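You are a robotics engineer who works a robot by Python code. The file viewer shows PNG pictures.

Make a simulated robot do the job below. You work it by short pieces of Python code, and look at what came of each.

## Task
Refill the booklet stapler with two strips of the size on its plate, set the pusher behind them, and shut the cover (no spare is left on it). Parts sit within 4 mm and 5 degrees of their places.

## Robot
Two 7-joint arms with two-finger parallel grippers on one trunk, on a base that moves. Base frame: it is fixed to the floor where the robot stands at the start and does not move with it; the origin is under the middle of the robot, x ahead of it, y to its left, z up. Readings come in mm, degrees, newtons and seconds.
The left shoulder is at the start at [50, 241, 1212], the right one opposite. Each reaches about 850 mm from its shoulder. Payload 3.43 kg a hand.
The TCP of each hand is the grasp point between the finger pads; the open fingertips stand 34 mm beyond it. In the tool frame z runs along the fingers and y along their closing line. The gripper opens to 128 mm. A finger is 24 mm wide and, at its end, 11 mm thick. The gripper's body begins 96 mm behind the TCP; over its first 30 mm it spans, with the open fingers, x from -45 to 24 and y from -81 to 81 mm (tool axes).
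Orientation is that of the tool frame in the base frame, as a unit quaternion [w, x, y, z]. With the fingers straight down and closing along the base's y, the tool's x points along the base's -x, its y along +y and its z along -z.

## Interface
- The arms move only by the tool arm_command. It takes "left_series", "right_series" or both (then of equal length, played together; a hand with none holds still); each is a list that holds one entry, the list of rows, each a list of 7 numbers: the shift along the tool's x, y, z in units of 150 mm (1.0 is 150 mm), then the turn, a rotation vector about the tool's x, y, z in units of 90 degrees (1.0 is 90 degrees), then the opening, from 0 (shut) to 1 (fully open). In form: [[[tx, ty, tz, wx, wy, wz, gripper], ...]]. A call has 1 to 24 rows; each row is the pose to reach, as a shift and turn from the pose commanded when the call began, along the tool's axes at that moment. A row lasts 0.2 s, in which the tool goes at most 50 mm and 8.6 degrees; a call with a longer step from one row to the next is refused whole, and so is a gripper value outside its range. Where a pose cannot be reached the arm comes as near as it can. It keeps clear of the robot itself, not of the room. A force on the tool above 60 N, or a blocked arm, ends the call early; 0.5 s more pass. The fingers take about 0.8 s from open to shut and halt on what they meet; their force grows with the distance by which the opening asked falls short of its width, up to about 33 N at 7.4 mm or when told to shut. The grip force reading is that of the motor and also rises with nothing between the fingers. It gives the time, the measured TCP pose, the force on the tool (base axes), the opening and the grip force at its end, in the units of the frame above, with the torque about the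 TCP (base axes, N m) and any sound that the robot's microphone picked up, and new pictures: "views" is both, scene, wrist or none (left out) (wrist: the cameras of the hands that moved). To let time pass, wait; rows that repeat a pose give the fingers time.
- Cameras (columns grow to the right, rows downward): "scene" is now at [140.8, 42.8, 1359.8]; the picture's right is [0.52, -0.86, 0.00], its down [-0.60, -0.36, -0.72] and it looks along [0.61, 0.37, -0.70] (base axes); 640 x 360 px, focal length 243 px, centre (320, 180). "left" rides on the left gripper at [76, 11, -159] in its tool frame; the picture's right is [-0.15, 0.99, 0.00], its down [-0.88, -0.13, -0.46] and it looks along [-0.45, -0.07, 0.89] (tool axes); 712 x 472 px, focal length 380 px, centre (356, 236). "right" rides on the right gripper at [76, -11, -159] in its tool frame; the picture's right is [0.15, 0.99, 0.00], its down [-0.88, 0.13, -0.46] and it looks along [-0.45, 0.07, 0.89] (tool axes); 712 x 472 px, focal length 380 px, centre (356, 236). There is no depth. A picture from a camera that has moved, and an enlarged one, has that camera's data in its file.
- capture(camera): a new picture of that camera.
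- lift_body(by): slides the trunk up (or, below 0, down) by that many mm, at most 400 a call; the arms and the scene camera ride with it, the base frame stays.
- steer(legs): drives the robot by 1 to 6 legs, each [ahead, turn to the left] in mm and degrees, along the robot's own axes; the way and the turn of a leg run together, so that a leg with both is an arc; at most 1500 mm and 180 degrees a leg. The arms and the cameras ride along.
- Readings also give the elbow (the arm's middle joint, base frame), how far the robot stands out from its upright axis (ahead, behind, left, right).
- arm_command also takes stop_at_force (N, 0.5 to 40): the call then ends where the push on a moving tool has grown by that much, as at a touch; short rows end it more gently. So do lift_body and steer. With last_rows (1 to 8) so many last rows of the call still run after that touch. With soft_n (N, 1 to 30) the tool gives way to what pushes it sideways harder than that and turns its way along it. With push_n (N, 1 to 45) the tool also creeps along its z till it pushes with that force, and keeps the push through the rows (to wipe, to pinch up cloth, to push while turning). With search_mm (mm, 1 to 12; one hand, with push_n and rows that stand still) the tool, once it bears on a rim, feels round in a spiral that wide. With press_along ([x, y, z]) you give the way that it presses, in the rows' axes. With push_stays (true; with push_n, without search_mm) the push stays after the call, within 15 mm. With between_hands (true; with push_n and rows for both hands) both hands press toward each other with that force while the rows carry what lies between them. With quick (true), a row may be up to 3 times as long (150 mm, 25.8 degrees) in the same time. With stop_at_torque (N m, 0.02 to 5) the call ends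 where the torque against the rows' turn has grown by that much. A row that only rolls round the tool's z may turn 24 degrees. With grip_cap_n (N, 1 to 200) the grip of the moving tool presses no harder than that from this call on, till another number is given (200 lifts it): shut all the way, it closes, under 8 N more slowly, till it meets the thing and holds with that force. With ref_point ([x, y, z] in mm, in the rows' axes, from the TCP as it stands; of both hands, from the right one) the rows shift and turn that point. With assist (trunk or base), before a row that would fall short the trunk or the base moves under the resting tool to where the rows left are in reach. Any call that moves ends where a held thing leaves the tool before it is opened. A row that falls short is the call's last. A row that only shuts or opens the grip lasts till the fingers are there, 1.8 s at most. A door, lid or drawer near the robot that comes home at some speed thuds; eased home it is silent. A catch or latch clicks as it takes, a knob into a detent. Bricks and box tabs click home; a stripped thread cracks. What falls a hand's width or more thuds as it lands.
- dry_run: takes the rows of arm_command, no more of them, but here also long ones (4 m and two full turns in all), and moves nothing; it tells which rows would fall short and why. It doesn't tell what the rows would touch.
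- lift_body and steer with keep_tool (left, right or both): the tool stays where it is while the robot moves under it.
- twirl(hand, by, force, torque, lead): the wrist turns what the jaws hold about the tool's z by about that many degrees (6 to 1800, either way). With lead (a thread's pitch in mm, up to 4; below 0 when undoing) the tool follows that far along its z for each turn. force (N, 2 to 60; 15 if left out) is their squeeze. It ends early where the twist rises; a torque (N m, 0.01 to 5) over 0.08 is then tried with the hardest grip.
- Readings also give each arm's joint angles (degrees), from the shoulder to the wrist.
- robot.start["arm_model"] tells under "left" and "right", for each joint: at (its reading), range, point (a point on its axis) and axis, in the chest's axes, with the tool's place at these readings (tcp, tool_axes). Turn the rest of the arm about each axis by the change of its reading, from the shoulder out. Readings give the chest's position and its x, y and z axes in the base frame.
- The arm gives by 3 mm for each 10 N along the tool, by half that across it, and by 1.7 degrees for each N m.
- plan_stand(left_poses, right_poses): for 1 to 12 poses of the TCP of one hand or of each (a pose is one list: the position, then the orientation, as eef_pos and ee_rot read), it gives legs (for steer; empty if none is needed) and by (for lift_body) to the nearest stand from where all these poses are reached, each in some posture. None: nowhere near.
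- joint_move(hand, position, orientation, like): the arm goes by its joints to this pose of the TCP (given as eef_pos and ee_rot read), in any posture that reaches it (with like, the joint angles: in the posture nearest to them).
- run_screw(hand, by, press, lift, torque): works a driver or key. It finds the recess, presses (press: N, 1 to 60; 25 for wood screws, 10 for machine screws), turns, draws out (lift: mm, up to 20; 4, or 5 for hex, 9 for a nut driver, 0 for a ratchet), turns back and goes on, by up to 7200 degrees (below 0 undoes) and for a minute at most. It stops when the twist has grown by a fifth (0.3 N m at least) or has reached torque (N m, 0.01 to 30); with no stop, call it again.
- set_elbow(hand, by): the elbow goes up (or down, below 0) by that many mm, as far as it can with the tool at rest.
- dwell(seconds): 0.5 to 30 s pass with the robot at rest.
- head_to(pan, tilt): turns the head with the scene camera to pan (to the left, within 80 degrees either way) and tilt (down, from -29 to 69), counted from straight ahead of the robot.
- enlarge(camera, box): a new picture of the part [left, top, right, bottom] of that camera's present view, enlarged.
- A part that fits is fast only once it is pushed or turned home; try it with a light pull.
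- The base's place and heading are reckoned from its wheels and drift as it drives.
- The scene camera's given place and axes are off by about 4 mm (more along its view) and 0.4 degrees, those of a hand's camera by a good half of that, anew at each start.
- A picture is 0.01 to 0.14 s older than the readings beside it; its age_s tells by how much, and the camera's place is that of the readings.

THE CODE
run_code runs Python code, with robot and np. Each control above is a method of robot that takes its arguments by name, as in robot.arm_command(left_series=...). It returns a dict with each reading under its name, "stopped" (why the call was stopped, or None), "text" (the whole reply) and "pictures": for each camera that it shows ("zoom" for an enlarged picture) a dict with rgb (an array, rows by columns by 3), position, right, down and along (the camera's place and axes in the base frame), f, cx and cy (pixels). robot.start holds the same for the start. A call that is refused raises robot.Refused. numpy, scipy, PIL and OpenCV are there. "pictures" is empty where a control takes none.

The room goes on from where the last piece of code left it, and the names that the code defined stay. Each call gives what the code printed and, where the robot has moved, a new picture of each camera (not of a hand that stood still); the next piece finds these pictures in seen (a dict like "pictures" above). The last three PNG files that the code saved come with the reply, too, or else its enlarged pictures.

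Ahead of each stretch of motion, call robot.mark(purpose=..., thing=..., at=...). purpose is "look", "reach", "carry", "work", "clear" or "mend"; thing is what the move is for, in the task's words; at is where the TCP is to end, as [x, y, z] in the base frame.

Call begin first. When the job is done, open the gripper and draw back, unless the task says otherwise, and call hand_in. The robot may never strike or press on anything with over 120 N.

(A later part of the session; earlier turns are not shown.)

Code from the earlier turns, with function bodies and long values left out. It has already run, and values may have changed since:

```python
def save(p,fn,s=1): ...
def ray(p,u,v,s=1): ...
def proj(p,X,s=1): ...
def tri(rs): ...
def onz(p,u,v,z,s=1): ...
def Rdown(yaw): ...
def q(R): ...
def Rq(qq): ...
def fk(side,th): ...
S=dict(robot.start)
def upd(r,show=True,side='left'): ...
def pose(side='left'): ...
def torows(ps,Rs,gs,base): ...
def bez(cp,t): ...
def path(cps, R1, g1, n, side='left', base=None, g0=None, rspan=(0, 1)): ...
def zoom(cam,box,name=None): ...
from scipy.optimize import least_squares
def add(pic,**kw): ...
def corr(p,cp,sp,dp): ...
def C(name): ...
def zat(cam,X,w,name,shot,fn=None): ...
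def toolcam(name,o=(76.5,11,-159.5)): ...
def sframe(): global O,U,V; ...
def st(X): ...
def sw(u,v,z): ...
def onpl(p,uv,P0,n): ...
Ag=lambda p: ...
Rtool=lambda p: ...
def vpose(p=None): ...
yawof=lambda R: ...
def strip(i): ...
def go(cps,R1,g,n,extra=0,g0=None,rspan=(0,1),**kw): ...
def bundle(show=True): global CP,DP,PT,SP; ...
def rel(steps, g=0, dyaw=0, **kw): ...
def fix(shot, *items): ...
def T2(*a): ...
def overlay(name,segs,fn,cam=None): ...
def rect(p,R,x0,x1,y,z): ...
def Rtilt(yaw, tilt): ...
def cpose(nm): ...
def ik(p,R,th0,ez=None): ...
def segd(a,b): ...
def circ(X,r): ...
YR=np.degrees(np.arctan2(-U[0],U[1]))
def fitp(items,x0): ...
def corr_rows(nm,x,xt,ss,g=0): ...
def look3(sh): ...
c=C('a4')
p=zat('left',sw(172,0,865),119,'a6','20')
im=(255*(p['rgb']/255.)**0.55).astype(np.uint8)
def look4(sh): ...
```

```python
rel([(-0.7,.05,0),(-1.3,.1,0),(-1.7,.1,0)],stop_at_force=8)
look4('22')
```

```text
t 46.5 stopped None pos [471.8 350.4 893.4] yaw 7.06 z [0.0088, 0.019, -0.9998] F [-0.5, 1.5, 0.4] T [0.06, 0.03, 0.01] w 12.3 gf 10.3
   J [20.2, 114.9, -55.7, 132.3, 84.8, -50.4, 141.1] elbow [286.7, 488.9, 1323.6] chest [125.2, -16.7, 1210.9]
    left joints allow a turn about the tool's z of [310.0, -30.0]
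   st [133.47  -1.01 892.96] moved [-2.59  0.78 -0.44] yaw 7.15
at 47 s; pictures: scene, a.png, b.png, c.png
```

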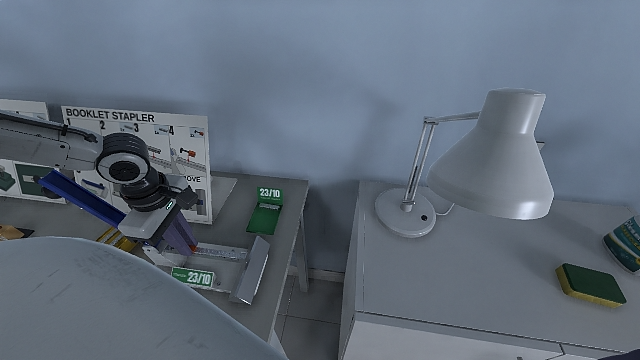

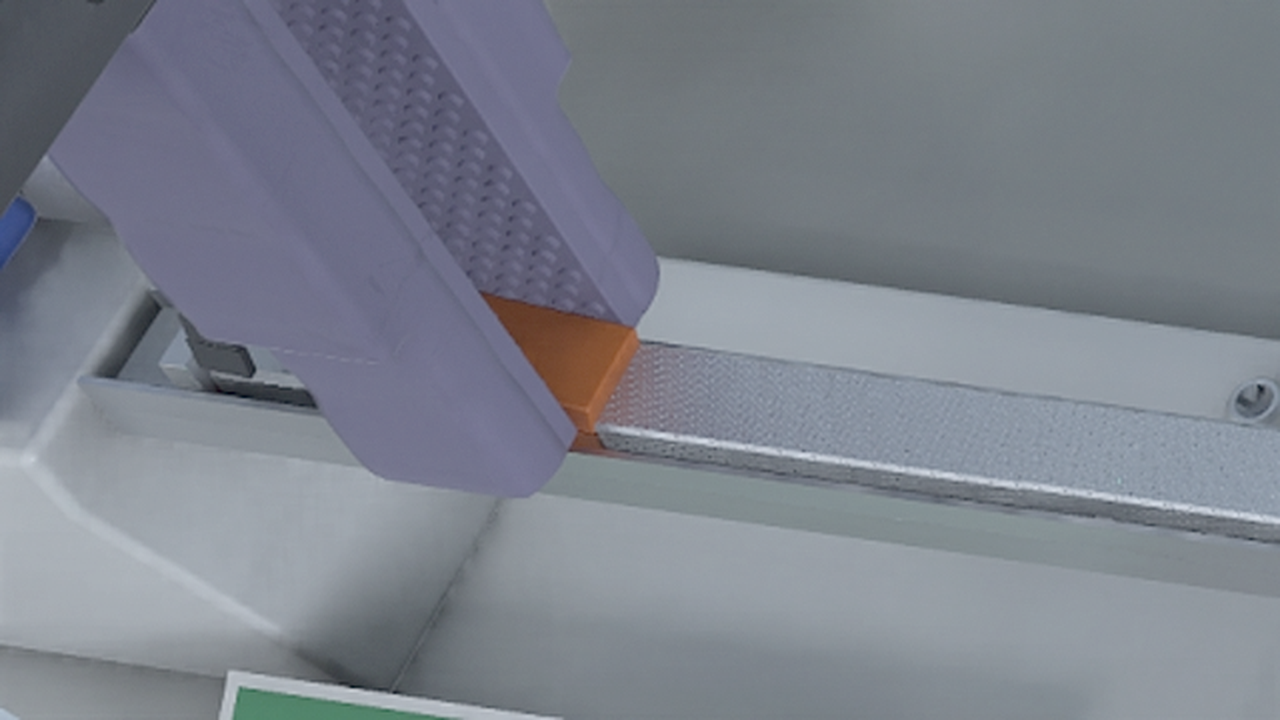

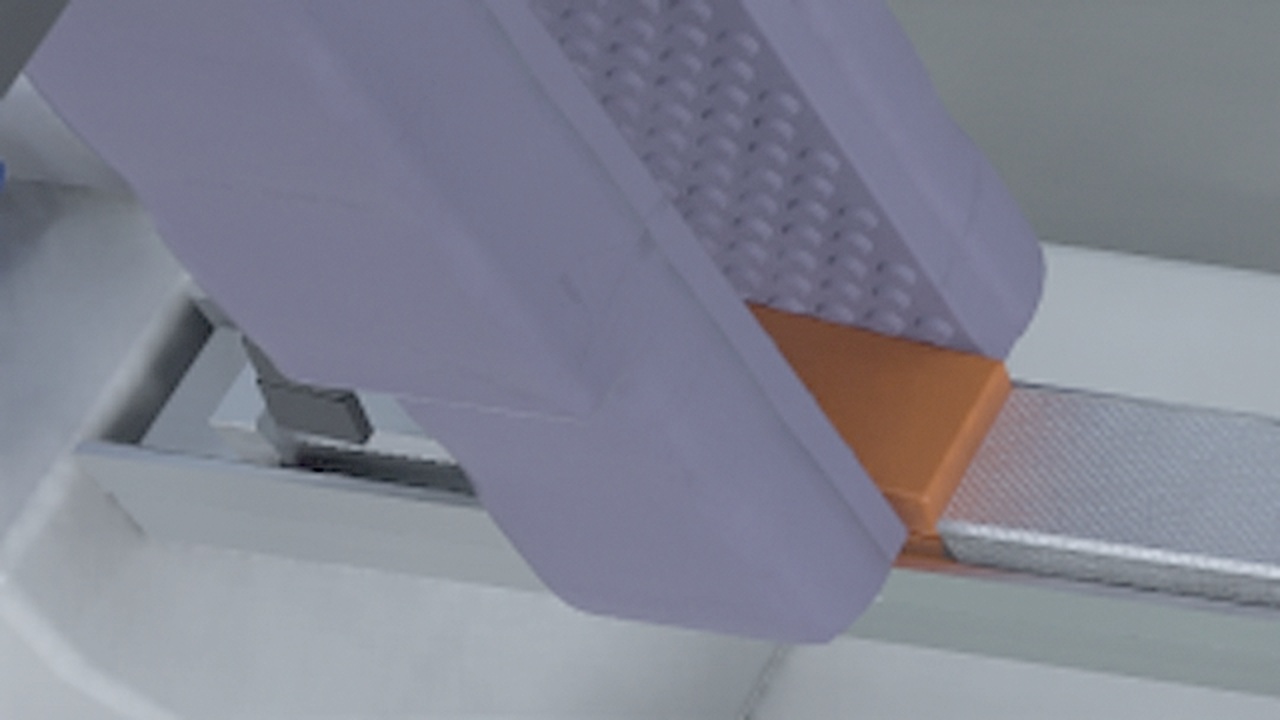

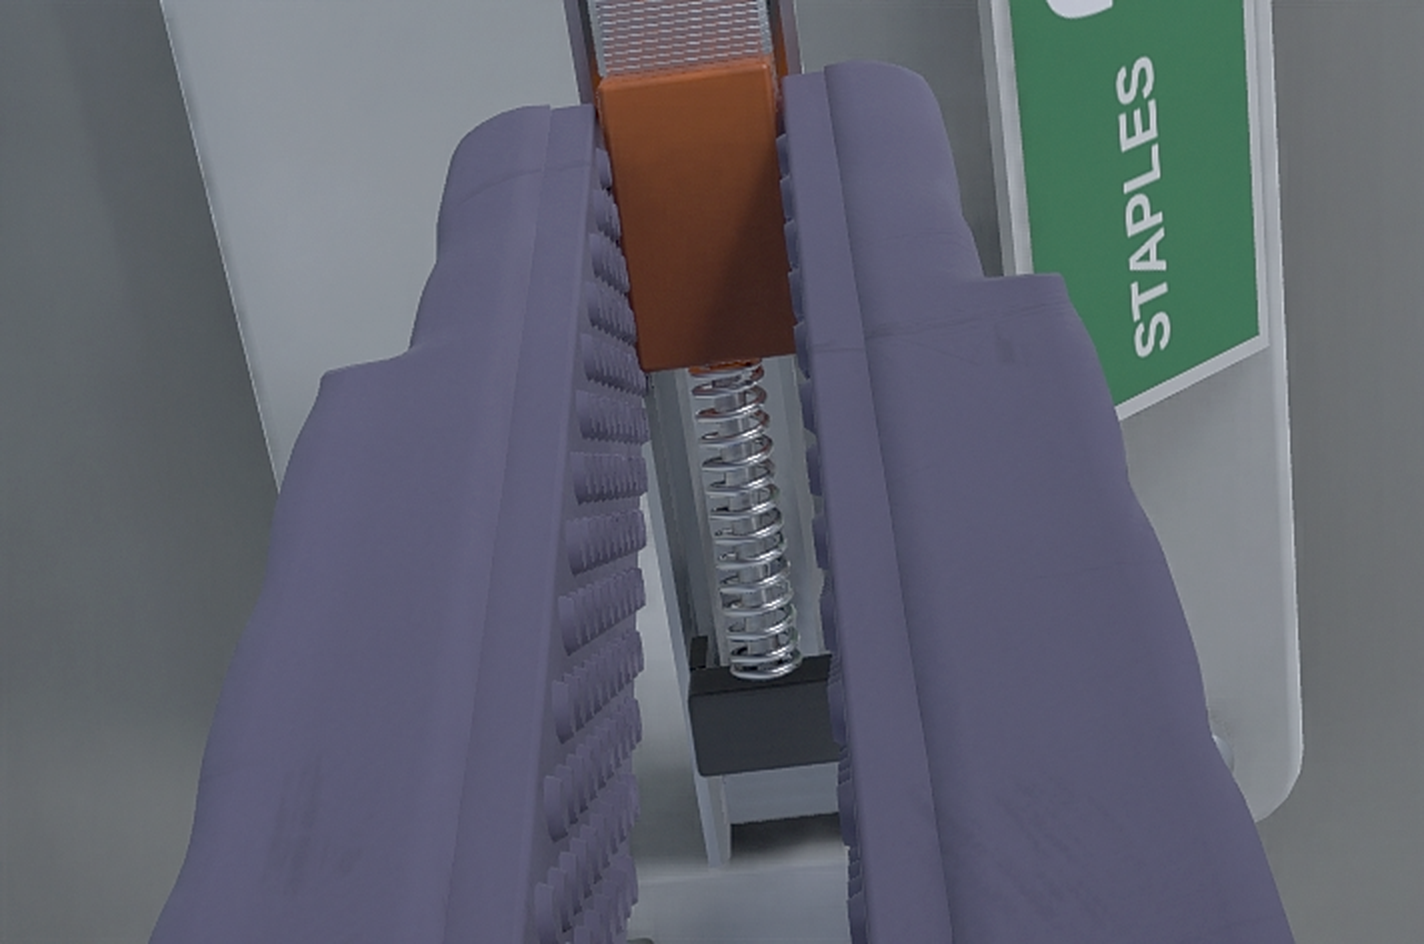

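```python
robot.mark(purpose='clear',thing='pusher',at=[float(x) for x in S['left_eef_pos']])
r=upd(robot.arm_command(left_series=[[[0,0,0,0,0,0,22/128]]]))
look4('23')
```

```text
t 47.3 stopped None pos [470.5 347.5 892.4] yaw 7.06 z [0.0088, 0.019, -0.9998] F [0.1, 0.0, -0.8] T [0.0, 0.02, 0.01] w 22.3 gf 0.1
   J [20.1, 114.7, -55.5, 132.4, 84.6, -50.6, 141.4] elbow [288.8, 486.8, 1321.1] chest [125.3, -16.9, 1210.9]
    left_mean force [0.11, 1.23, 0.16]
    right_mean force [-0.17, -0.09, -0.35]
    left joints allow a turn about the tool's z of [310.0, -30.0]
at 47 s; pictures: scene, left, a.png, b.png, c.png
```

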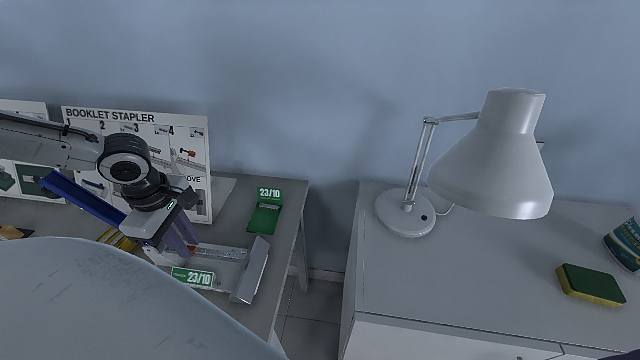

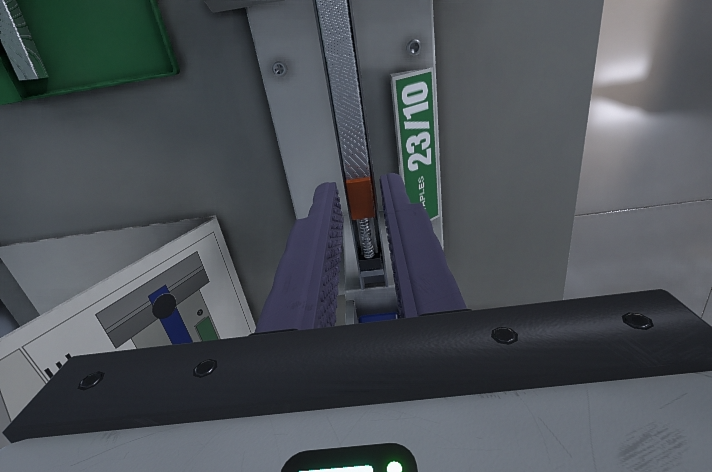

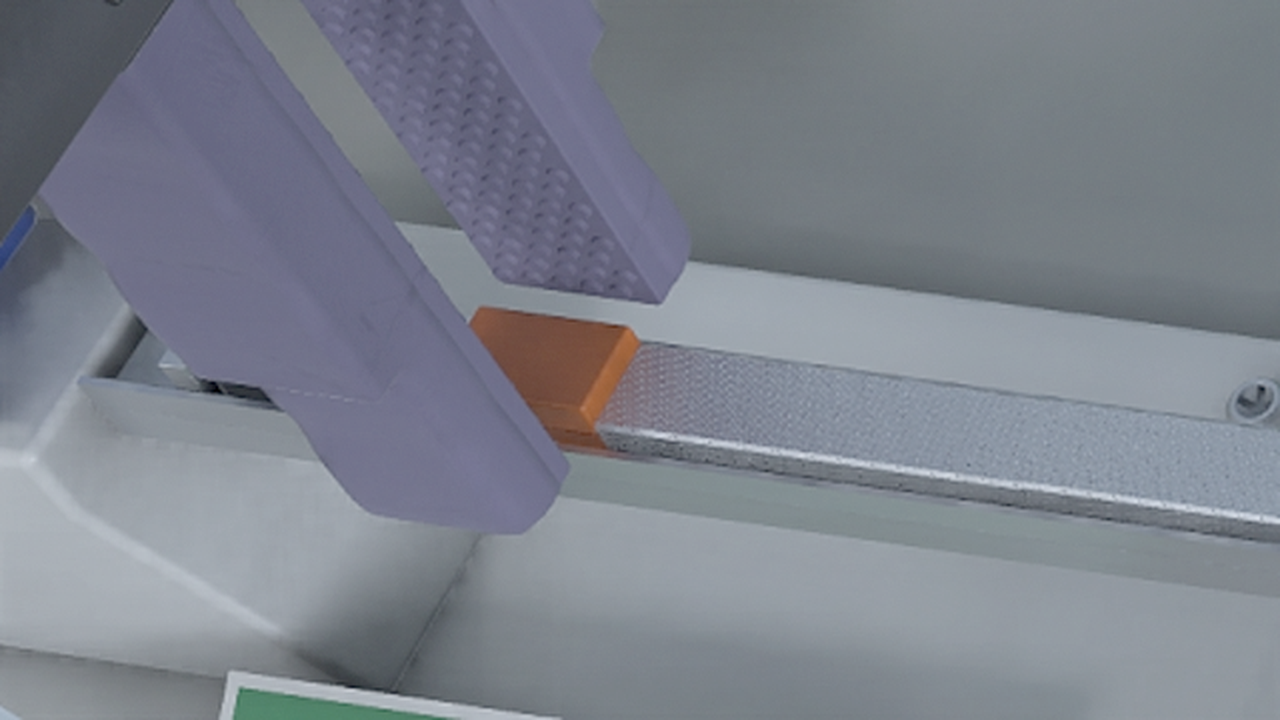

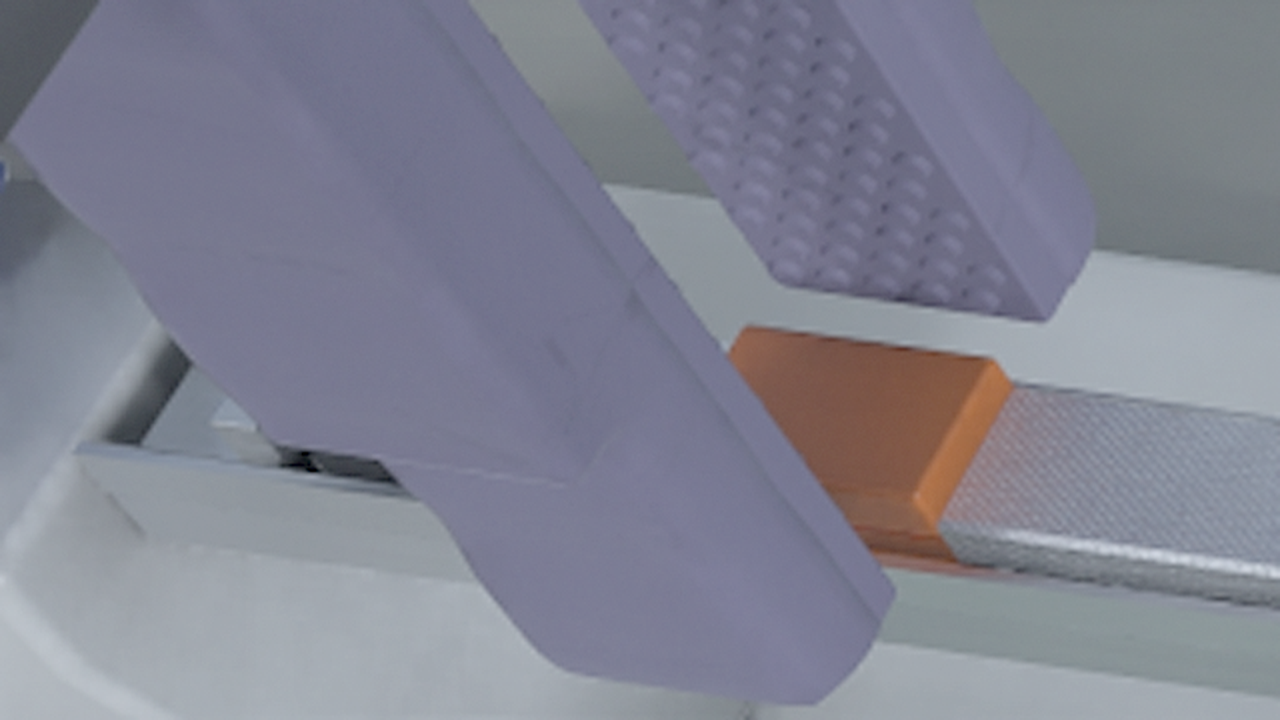

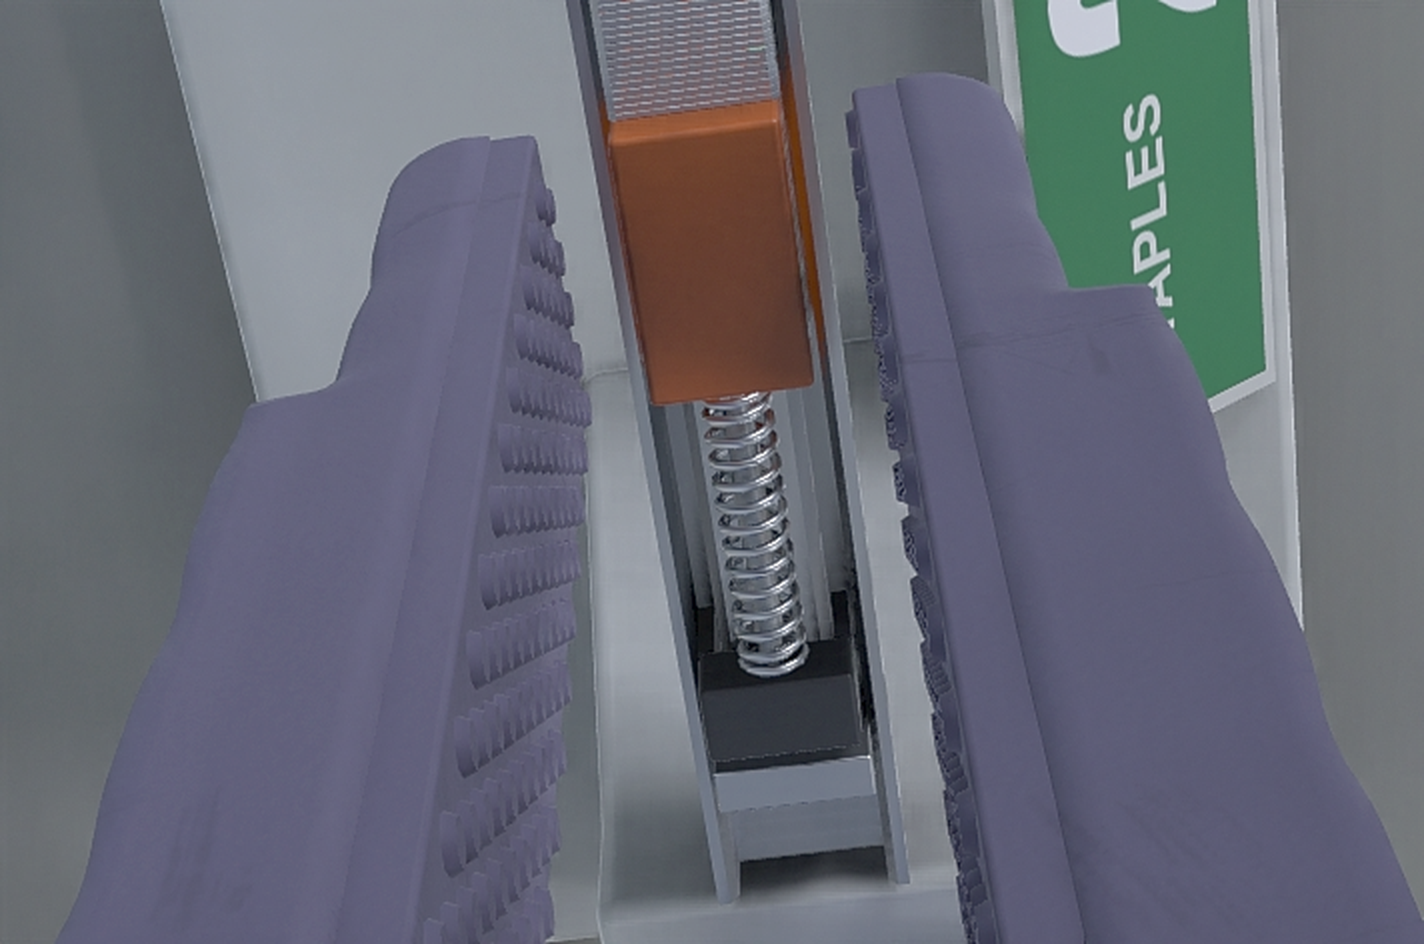

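```python
look3('23')
c=C('B_cov');H=np.array([219.5,867.4])
def cw(a,n,v,phi):
    f=np.radians(phi);return sw(H[0]-a*np.cos(f)+n*np.sin(f),v,H[1]+a*np.sin(f)+n*np.cos(f))
T_=np.linspace(0,2*np.pi,721)
def ring(a,n,r,phi=120): return np.array([cw(a+r*np.cos(t),n,r*np.sin(t),phi) for t in T_])
A1=[(186,200),(184,218),(190,242),(215,265),(260,279),(305,277)];A2=[(176,200),(168,222),(175,250),(205,277),(255,293),(300,290),(322,280)]
def res(x):
    o=[]
    for pts,n in((A1,x[1]),(A2,x[2])):
        uv=proj(c,ring(x[0],n,x[3]),2);o+=[np.linalg.norm(uv-p,axis=1).min() for p in pts]
    return o
s=least_squares(res,[196,14,20,18],diff_step=1e-2);print(s.x,s.fun)
def covsegs(phi): return [([cw(a,n,v,phi) for a,n in[(28,-14),(224.4,-14),(224.4,2.7),(-8,2.7)]],(255,0,255)) for v in(-12.3,12.3)]
overlay('B_cov',covsegs(120)+[(ring(s.x[0],s.x[1],s.x[3]),(255,0,0)),(ring(s.x[0],s.x[2],s.x[3]),(0,255,0))],'c.png')
```

```text
[197.71  24.16  34.33  16.56] [1.59 0.27 1.48 0.4  2.13 3.59 2.71 2.07 0.72 0.6  1.05 2.11 0.85]
at 47 s; pictures: a.png, b.png, c.png
```

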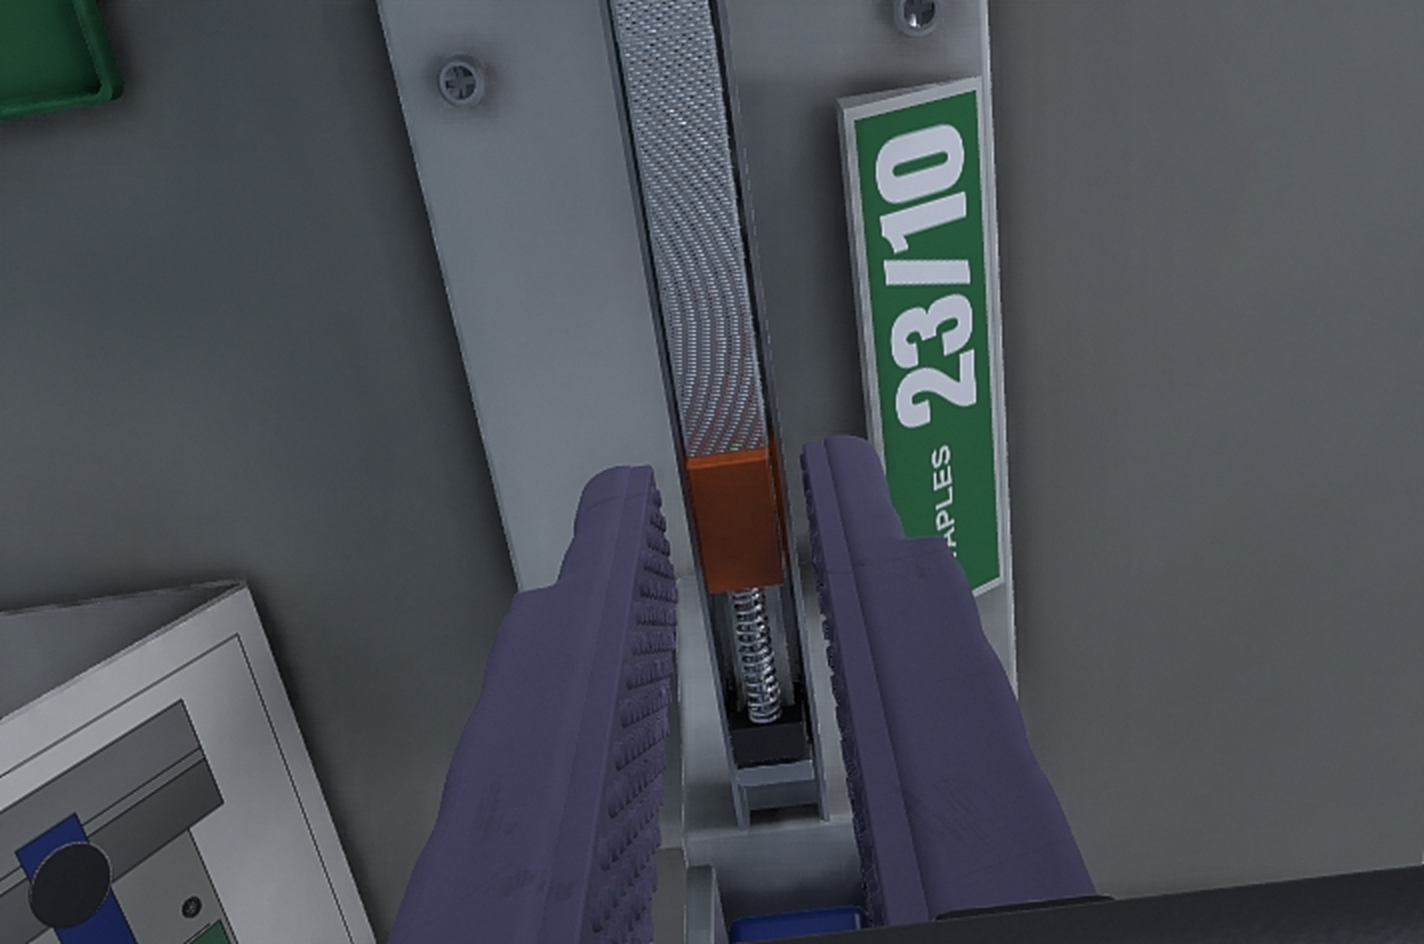

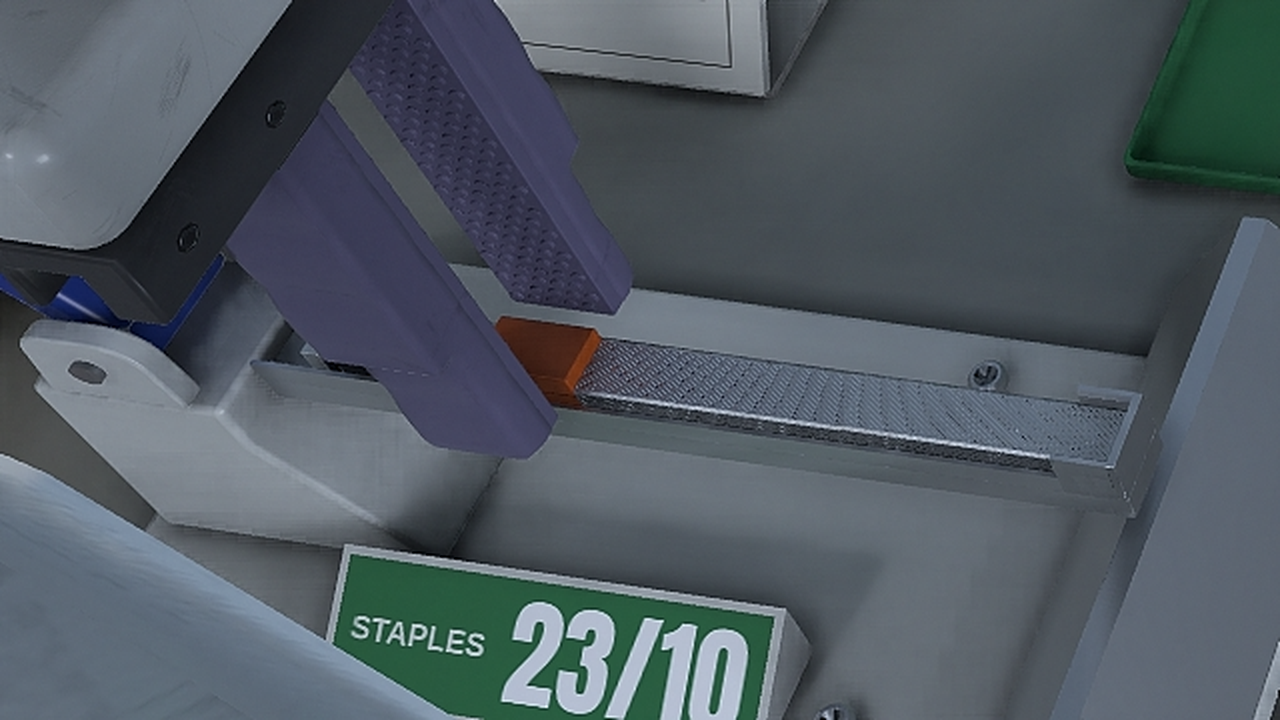

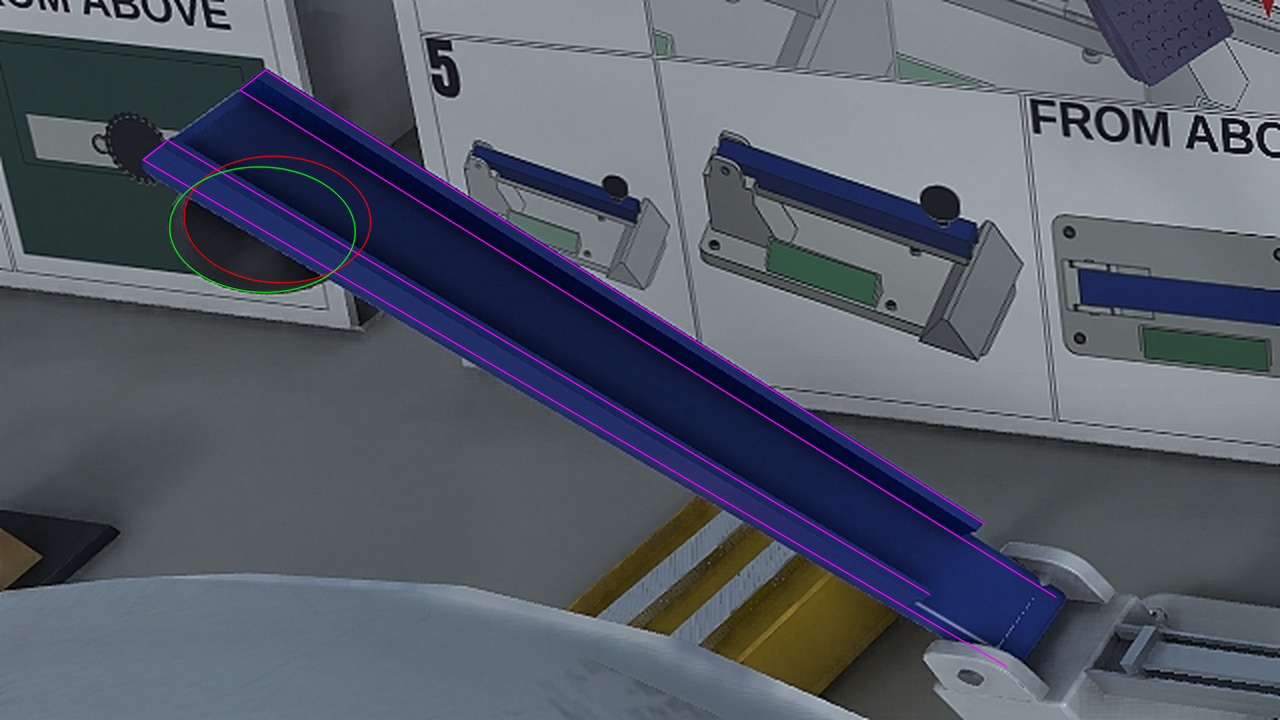

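```python
kn=cw(197.5,27,0,120);tk=kn+[0,0,17];print(st(kn))
p,R=vpose()
cps=[p+[0,0,150],sw(260,0,1100),tk+[0,0,0]]
rows=path(cps,Rdown(YR),62,11,base=(p,R),g0=22)
arc=torows([cw(197.5,27,0,f)+[0,0,17] for f in (105,90,75,60,45,30,15,0)],[Rdown(YR)]*8,[0]*8,(p,R))
print(robot.dry_run(left_series=[rows+arc])['text'])
for r_ in rows: print(st(p+R@np.array(r_[:3])*150),round(r_[6]*128))
robot.mark(purpose='reach',thing='cover',at=[float(x) for x in tk])
go(cps,Rdown(YR),62,11,g0=22)
p=zat('left',kn,260,'k1','24');save((255*(p['rgb']/255.)**0.6).astype(np.uint8),'a.png',2)
p=zat('scene',kn,110,'k2','24');save((255*(p['rgb']/255.)**0.6).astype(np.uint8),'b.png',2)
zat('scene',sw(100,0,860),105,'k3','24','c.png');
```

```text
[ 341.63   -0.   1024.94]
every row is in reach
[135.74  -1.22 909.5 ] 27
[138.39  -1.19 933.11] 33
[145.33  -1.13 962.05] 38
[158.78  -1.01 993.33] 44
[ 180.22   -0.82 1022.98] 49
[ 209.25   -0.6  1046.6 ] 55
[ 242.97   -0.37 1060.7 ] 60
[ 276.76   -0.18 1064.28] 62
[ 306.08   -0.06 1059.41] 62
[ 328.02   -0.01 1050.37] 62
[ 341.63   -0.   1041.94] 62
t 49.9 stopped None pos [ 447.4  553.6 1038.7] yaw 6.90 z [-0.001, -0.0071, -1.0] F [0.2, -0.6, -0.7] T [0.0, -0.01, -0.02] w 60.4 gf 0.1
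   J [47.4, 132.7, -68.0, 101.8, 115.8, -74.1, 83.4] elbow [167.9, 470.3, 1350.5] chest [125.2, -16.6, 1211.4]
    left joints allow a turn about the tool's z of [260.0, -120.0]
   vpose [ 446.46  554.6  1038.65] yaw 6.84 [-0.0006, -0.0083, -1.0] err [ 0.42 -0.67 -3.29] st [ 340.92    0.34 1038.65]
at 50 s; pictures: scene, left, a.png, b.png, c.png
```

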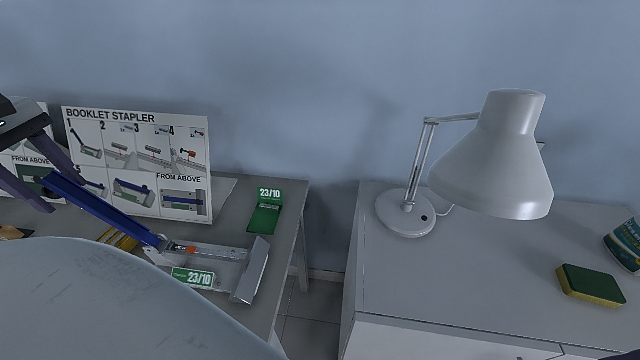

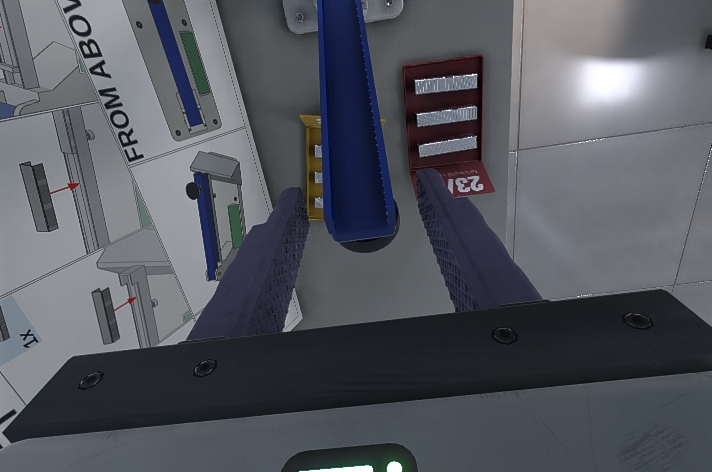

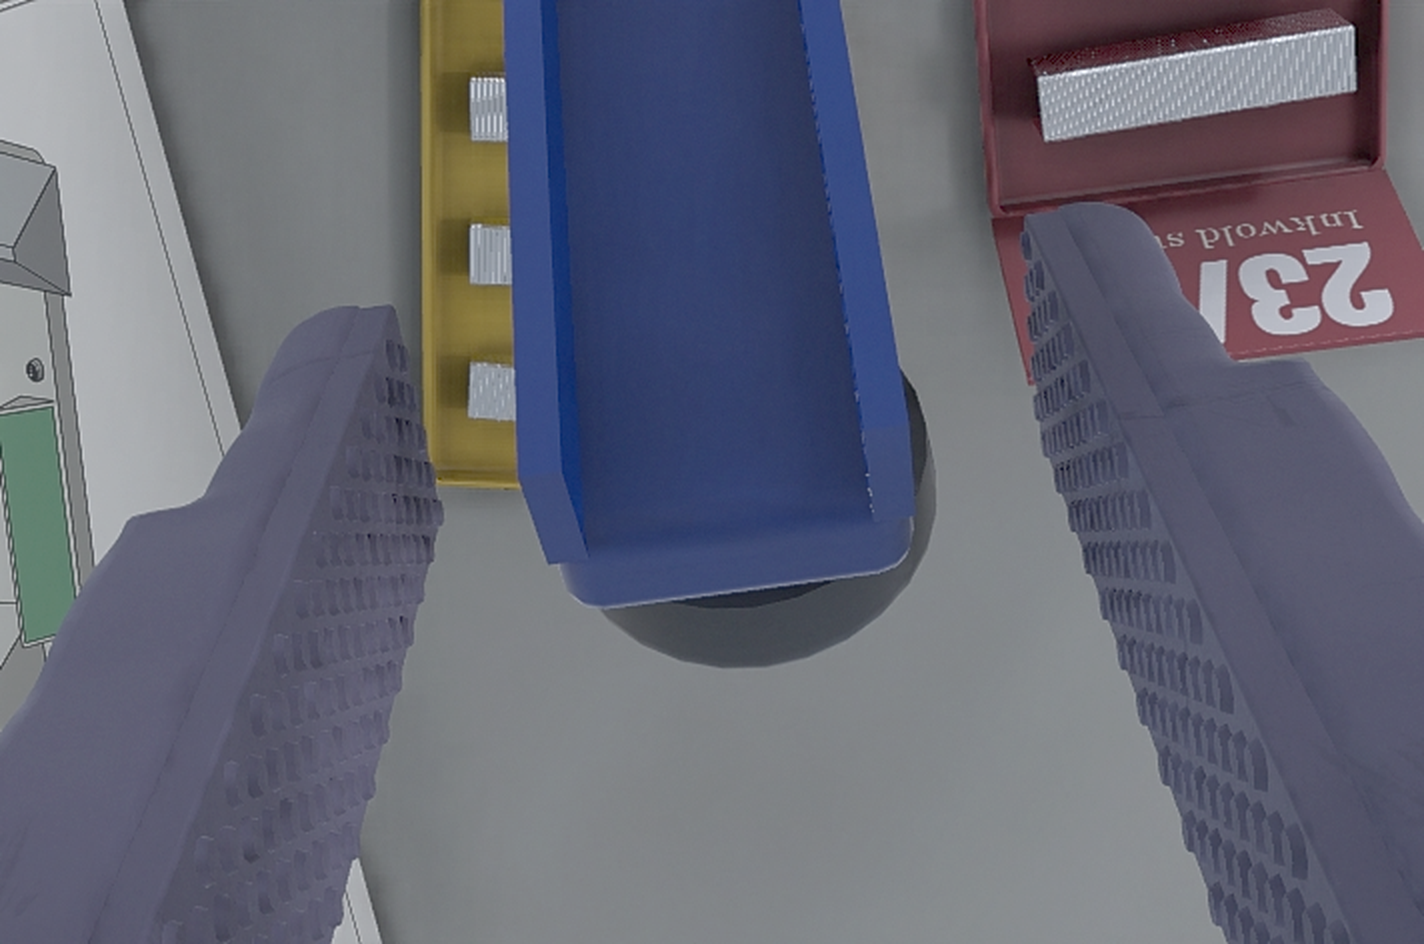

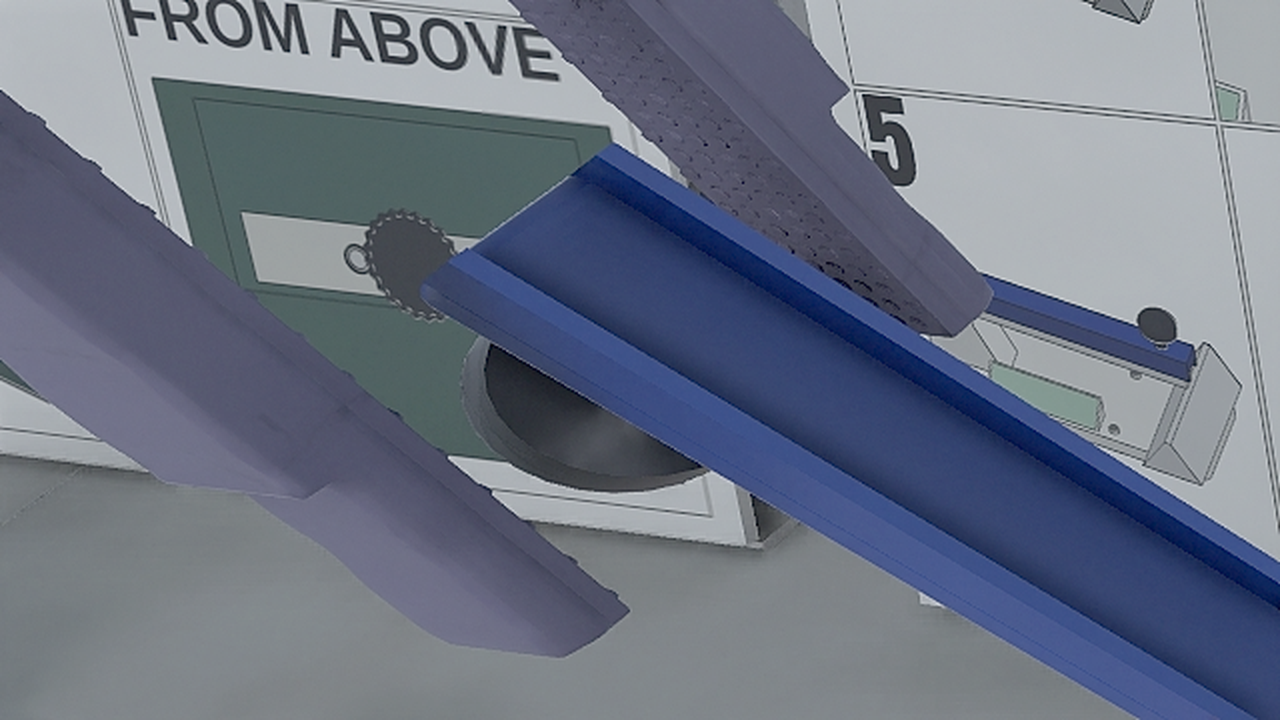

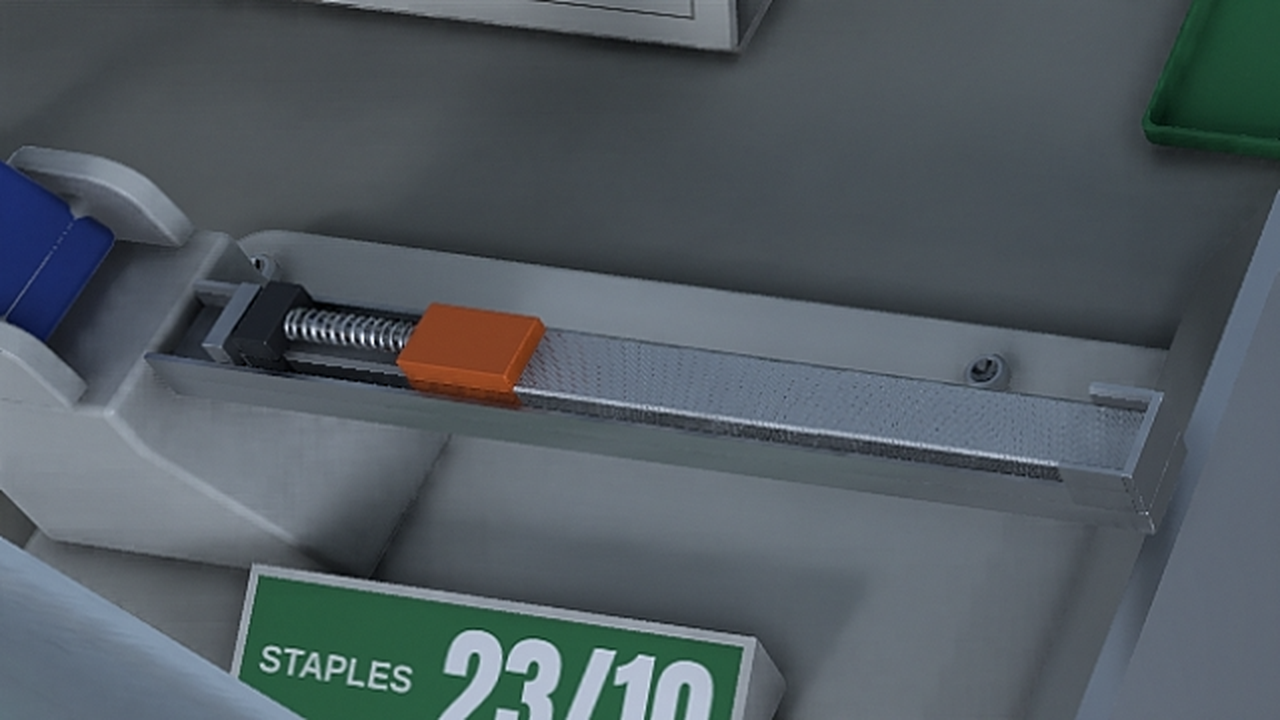

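```python
fix('24scene',('k3',dict(noseN=(1132,477),noseF=(1164,393),screw3=(986,369),stopNF=(222,349),pTL=(252,564),pTR=(756,638))))
print('pusher',[st(onpl(C('k3'),uv,sw(0,v,0),V)) for uv,v in [((504,374),-6.3),((539,318),6.3),((231,336),-6.3),((269,280),6.3)]])
print(T2('k1',(519,479),'k2',(611,142)),T2('k1',(908,425),'k2',(453,261)))
c1_,c2_=C('k1'),C('k2')
D=[(c1_,1,[(680,600),(745,608),(800,597),(835,580),(922,480),(926,445),(915,395)]),(c1_,2,[(610,617),(680,659),(750,668),(830,648),(900,592),(930,535)]),(c2_,1,[(484,360),(490,405),(530,450),(610,476),(690,467)]),(c2_,2,[(462,380),(475,425),(520,467),(610,491),(680,482)])]
def res(x):
    o=[]
    for c,i,pts in D:
        uv=proj(c,ring(x[0],x[i],x[3])+V*x[4],2);o+=[np.linalg.norm(uv-p,axis=1).min() for p in pts]
    return o
s=least_squares(res,[197,22,31,17,0.1],diff_step=None,jac='3-point');print(s.x,s.fun.round(1))
KA,KN=s.x[0],(s.x[1]+s.x[2])/2;print(st(cw(KA,KN,s.x[4],120)),st(vpose()[0]))
```

```text
24scene [ 0.05 -0.    0.    0.   -0.01 -0.01] res [-0.34  0.09  0.5  -0.13 -0.56  0.48 -0.01 -0.39  0.18  0.34  0.24 -0.44]
pusher [array([121.45,  -6.3 , 864.26]), array([121.99,   6.3 , 862.59]), array([175.94,  -6.3 , 864.24]), array([176.62,   6.3 , 862.98])]
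(array([ 321.1 ,   13.  , 1068.39]), array([0.07, 0.07])) (array([ 321.01,  -13.49, 1067.97]), array([0.38, 0.38]))
[197.82  23.71  33.67  16.68  -0.48] [3.4 0.6 1.2 0.7 0.9 0.3 0.4 0.8 0.6 1.2 0.6 0.6 2.5 0.6 0.6 2.  0.8 2.3 0.5 3.8 2.7 0.4 2.4]
[ 343.26   -0.48 1024.37] [ 340.92    0.34 1038.65]
at 50 s; pictures: none, as the robot has not moved
```

```python
rel([(1.2,-.4,0),(2,-.7,0),(2,-.7,0),(2,-.7,0),(2,-.7,0)],g=[0]*5,grip_cap_n=10)
p=zat('left',kn,260,'k1','25');save((255*(p['rgb']/255.)**0.6).astype(np.uint8),'a.png',2)
if 29<S['left_grip_width']<36 and S['left_grip_force']>5:
    p,R=vpose();k0=cw(KA,KN,0,120);u=np.arange(1,21)/20;ss=0.35*u+0.65*(3*u**2-2*u**3)
    ps=[p+cw(KA,KN,0,120-114*s_)-k0 for s_ in ss]
    rows=torows(ps,[R]*20,[0]*20,(p,R));print(robot.dry_run(left_series=[rows])['text'])
    robot.mark(purpose='work',thing='cover',at=[float(x) for x in p+cw(KA,KN,0,0)-k0])
    r=upd(robot.arm_command(left_series=[rows]));print(st(vpose()[0]),st(ps[-1]))
    k1=cw(KA,KN,0,6)
    p=zat('left',k1,260,'k1','26');save((255*(p['rgb']/255.)**0.6).astype(np.uint8),'a.png',2)
    zat('scene',sw(100,0,870),140,'k3','26','b.png');
```

```text
t 51.4 stopped None pos [ 445.8  556.  1041.1] yaw 6.89 z [-0.003, 0.0027, -1.0] F [-0.9, 0.0, 1.2] T [-0.01, 0.0, -0.01] w 44.0 gf 0.0
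   J [47.1, 132.9, -67.8, 101.8, 115.5, -74.1, 83.4] elbow [168.8, 468.8, 1351.0] chest [125.2, -16.8, 1211.4]
    left_mean force [0.0, -0.07, 0.12]
    right_mean force [0.5, -0.08, -0.04]
    left joints allow a turn about the tool's z of [260.0, -120.0]
   st [ 343.66    0.24 1040.17] moved [ 2.74 -0.1   1.53] yaw 6.80
at 52 s; pictures: scene, left, a.png
```

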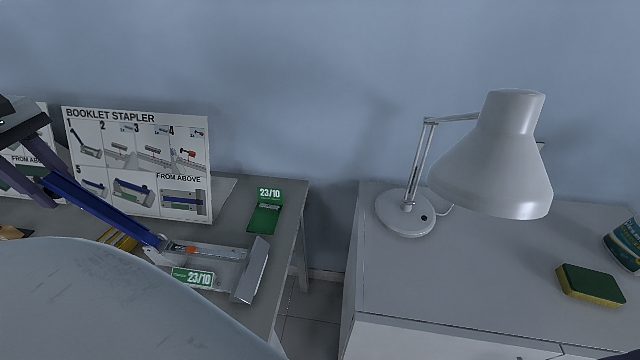

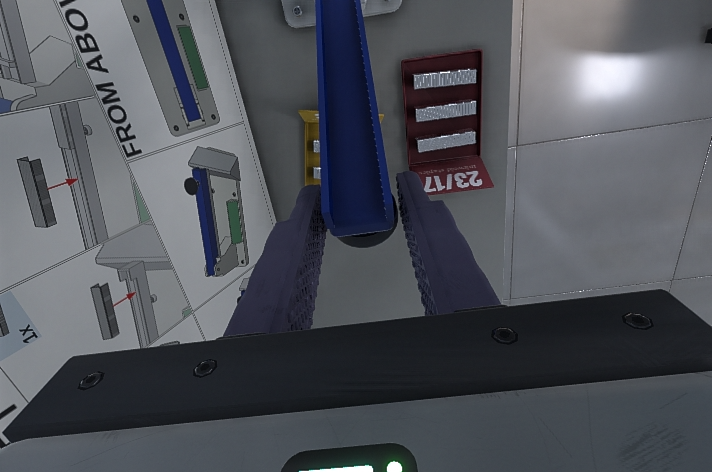

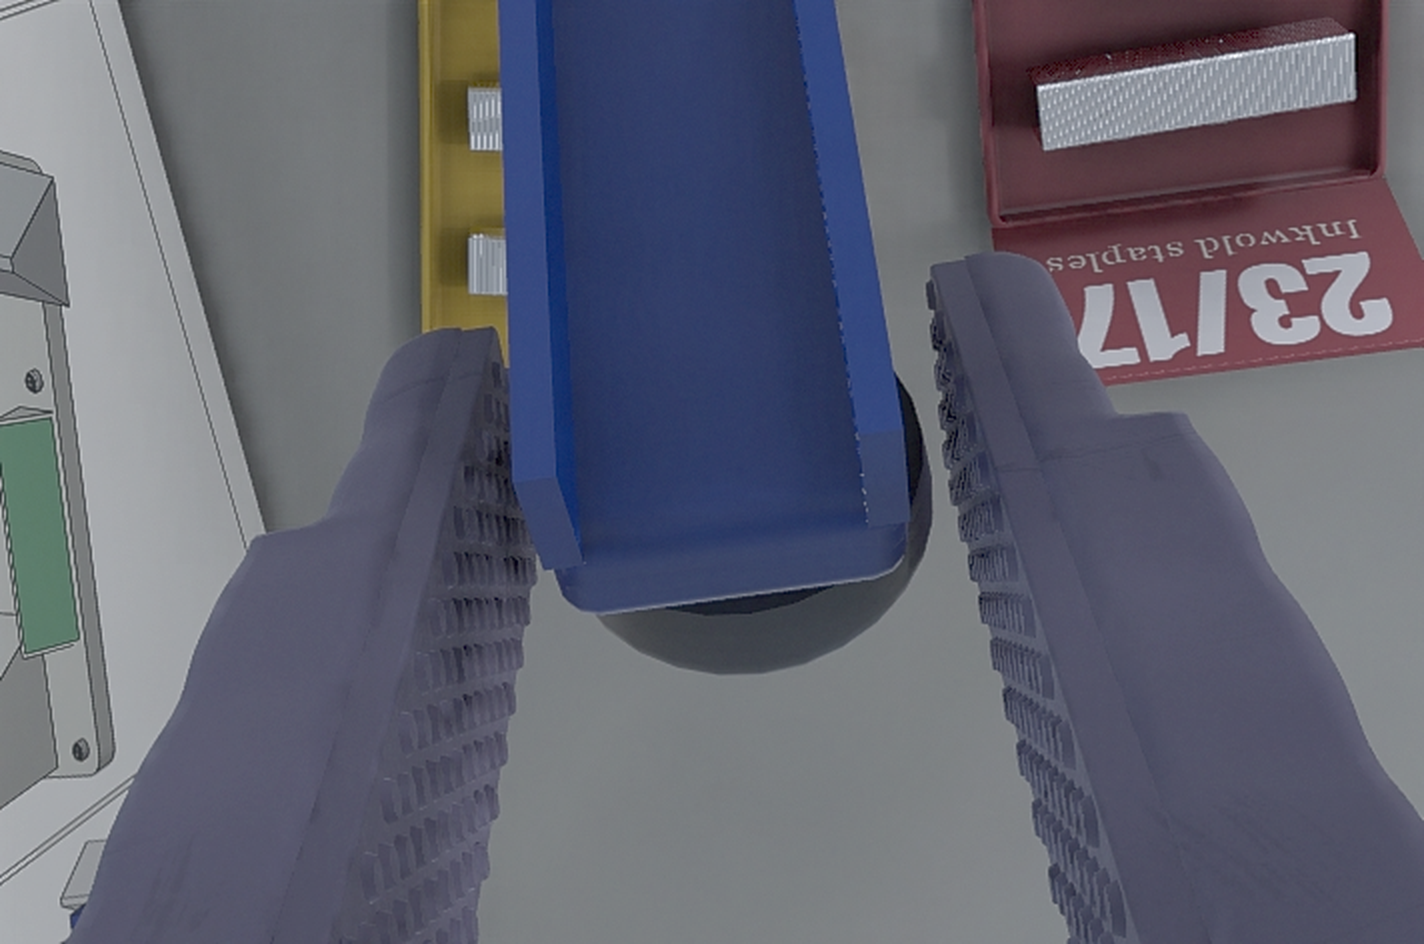

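```python
r=upd(robot.arm_command(left_series=[[[0,0,0,0,0,0,0]]],grip_cap_n=10))
if 29<S['left_grip_width']<36 and S['left_grip_force']>5:
    p,R=vpose();k0=cw(KA,KN,0,120);u=np.arange(1,21)/20;ss=0.35*u+0.65*(3*u**2-2*u**3)
    ps=[p+cw(KA,KN,0,120-114*s_)-k0 for s_ in ss]
    rows=torows(ps,[R]*20,[0]*20,(p,R))
    robot.mark(purpose='work',thing='cover',at=[float(x) for x in p+cw(KA,KN,0,0)-k0])
    r=upd(robot.arm_command(left_series=[rows]));print(st(vpose()[0]),st(ps[-1]))
    k1=cw(KA,KN,0,6)
    p=zat('left',k1,260,'k1','26');save((255*(p['rgb']/255.)**0.6).astype(np.uint8),'a.png',2)
    zat('scene',sw(100,0,870),140,'k3','26','b.png');
```

```text
t 52.4 stopped None pos [ 445.9  555.2 1040.1] yaw 6.89 z [-0.0043, 0.0012, -1.0] F [-2.6, -1.0, 0.0] T [-0.01, -0.01, -0.01] w 34.8 gf 9.4
   J [47.1, 132.9, -67.9, 101.8, 115.5, -74.2, 83.4] elbow [168.8, 468.8, 1351.0] chest [124.9, -16.9, 1211.3]
    left_mean force [-1.65, 0.04, 0.16]
    right_mean force [0.12, -0.13, 0.04]
    left joints allow a turn about the tool's z of [260.0, -120.0]
t 56.9 stopped None pos [483.9 239.7 933.2] yaw 6.97 z [0.0032, -0.0055, -1.0] F [-1.7, -3.4, 1.5] T [-0.07, -0.07, 0.04] w 34.8 gf 10.0
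   J [3.5, 96.2, -16.2, 138.9, 84.5, -76.7, 161.1] elbow [339.2, 493.3, 1239.6] chest [125.1, -17.2, 1211.2]
    left joints allow a turn about the tool's z of [330.0, -10.0]
[ 24.85  -1.31 934.84] [ 26.2   -0.5  932.39]
at 57 s; pictures: scene, left, a.png, b.png
```

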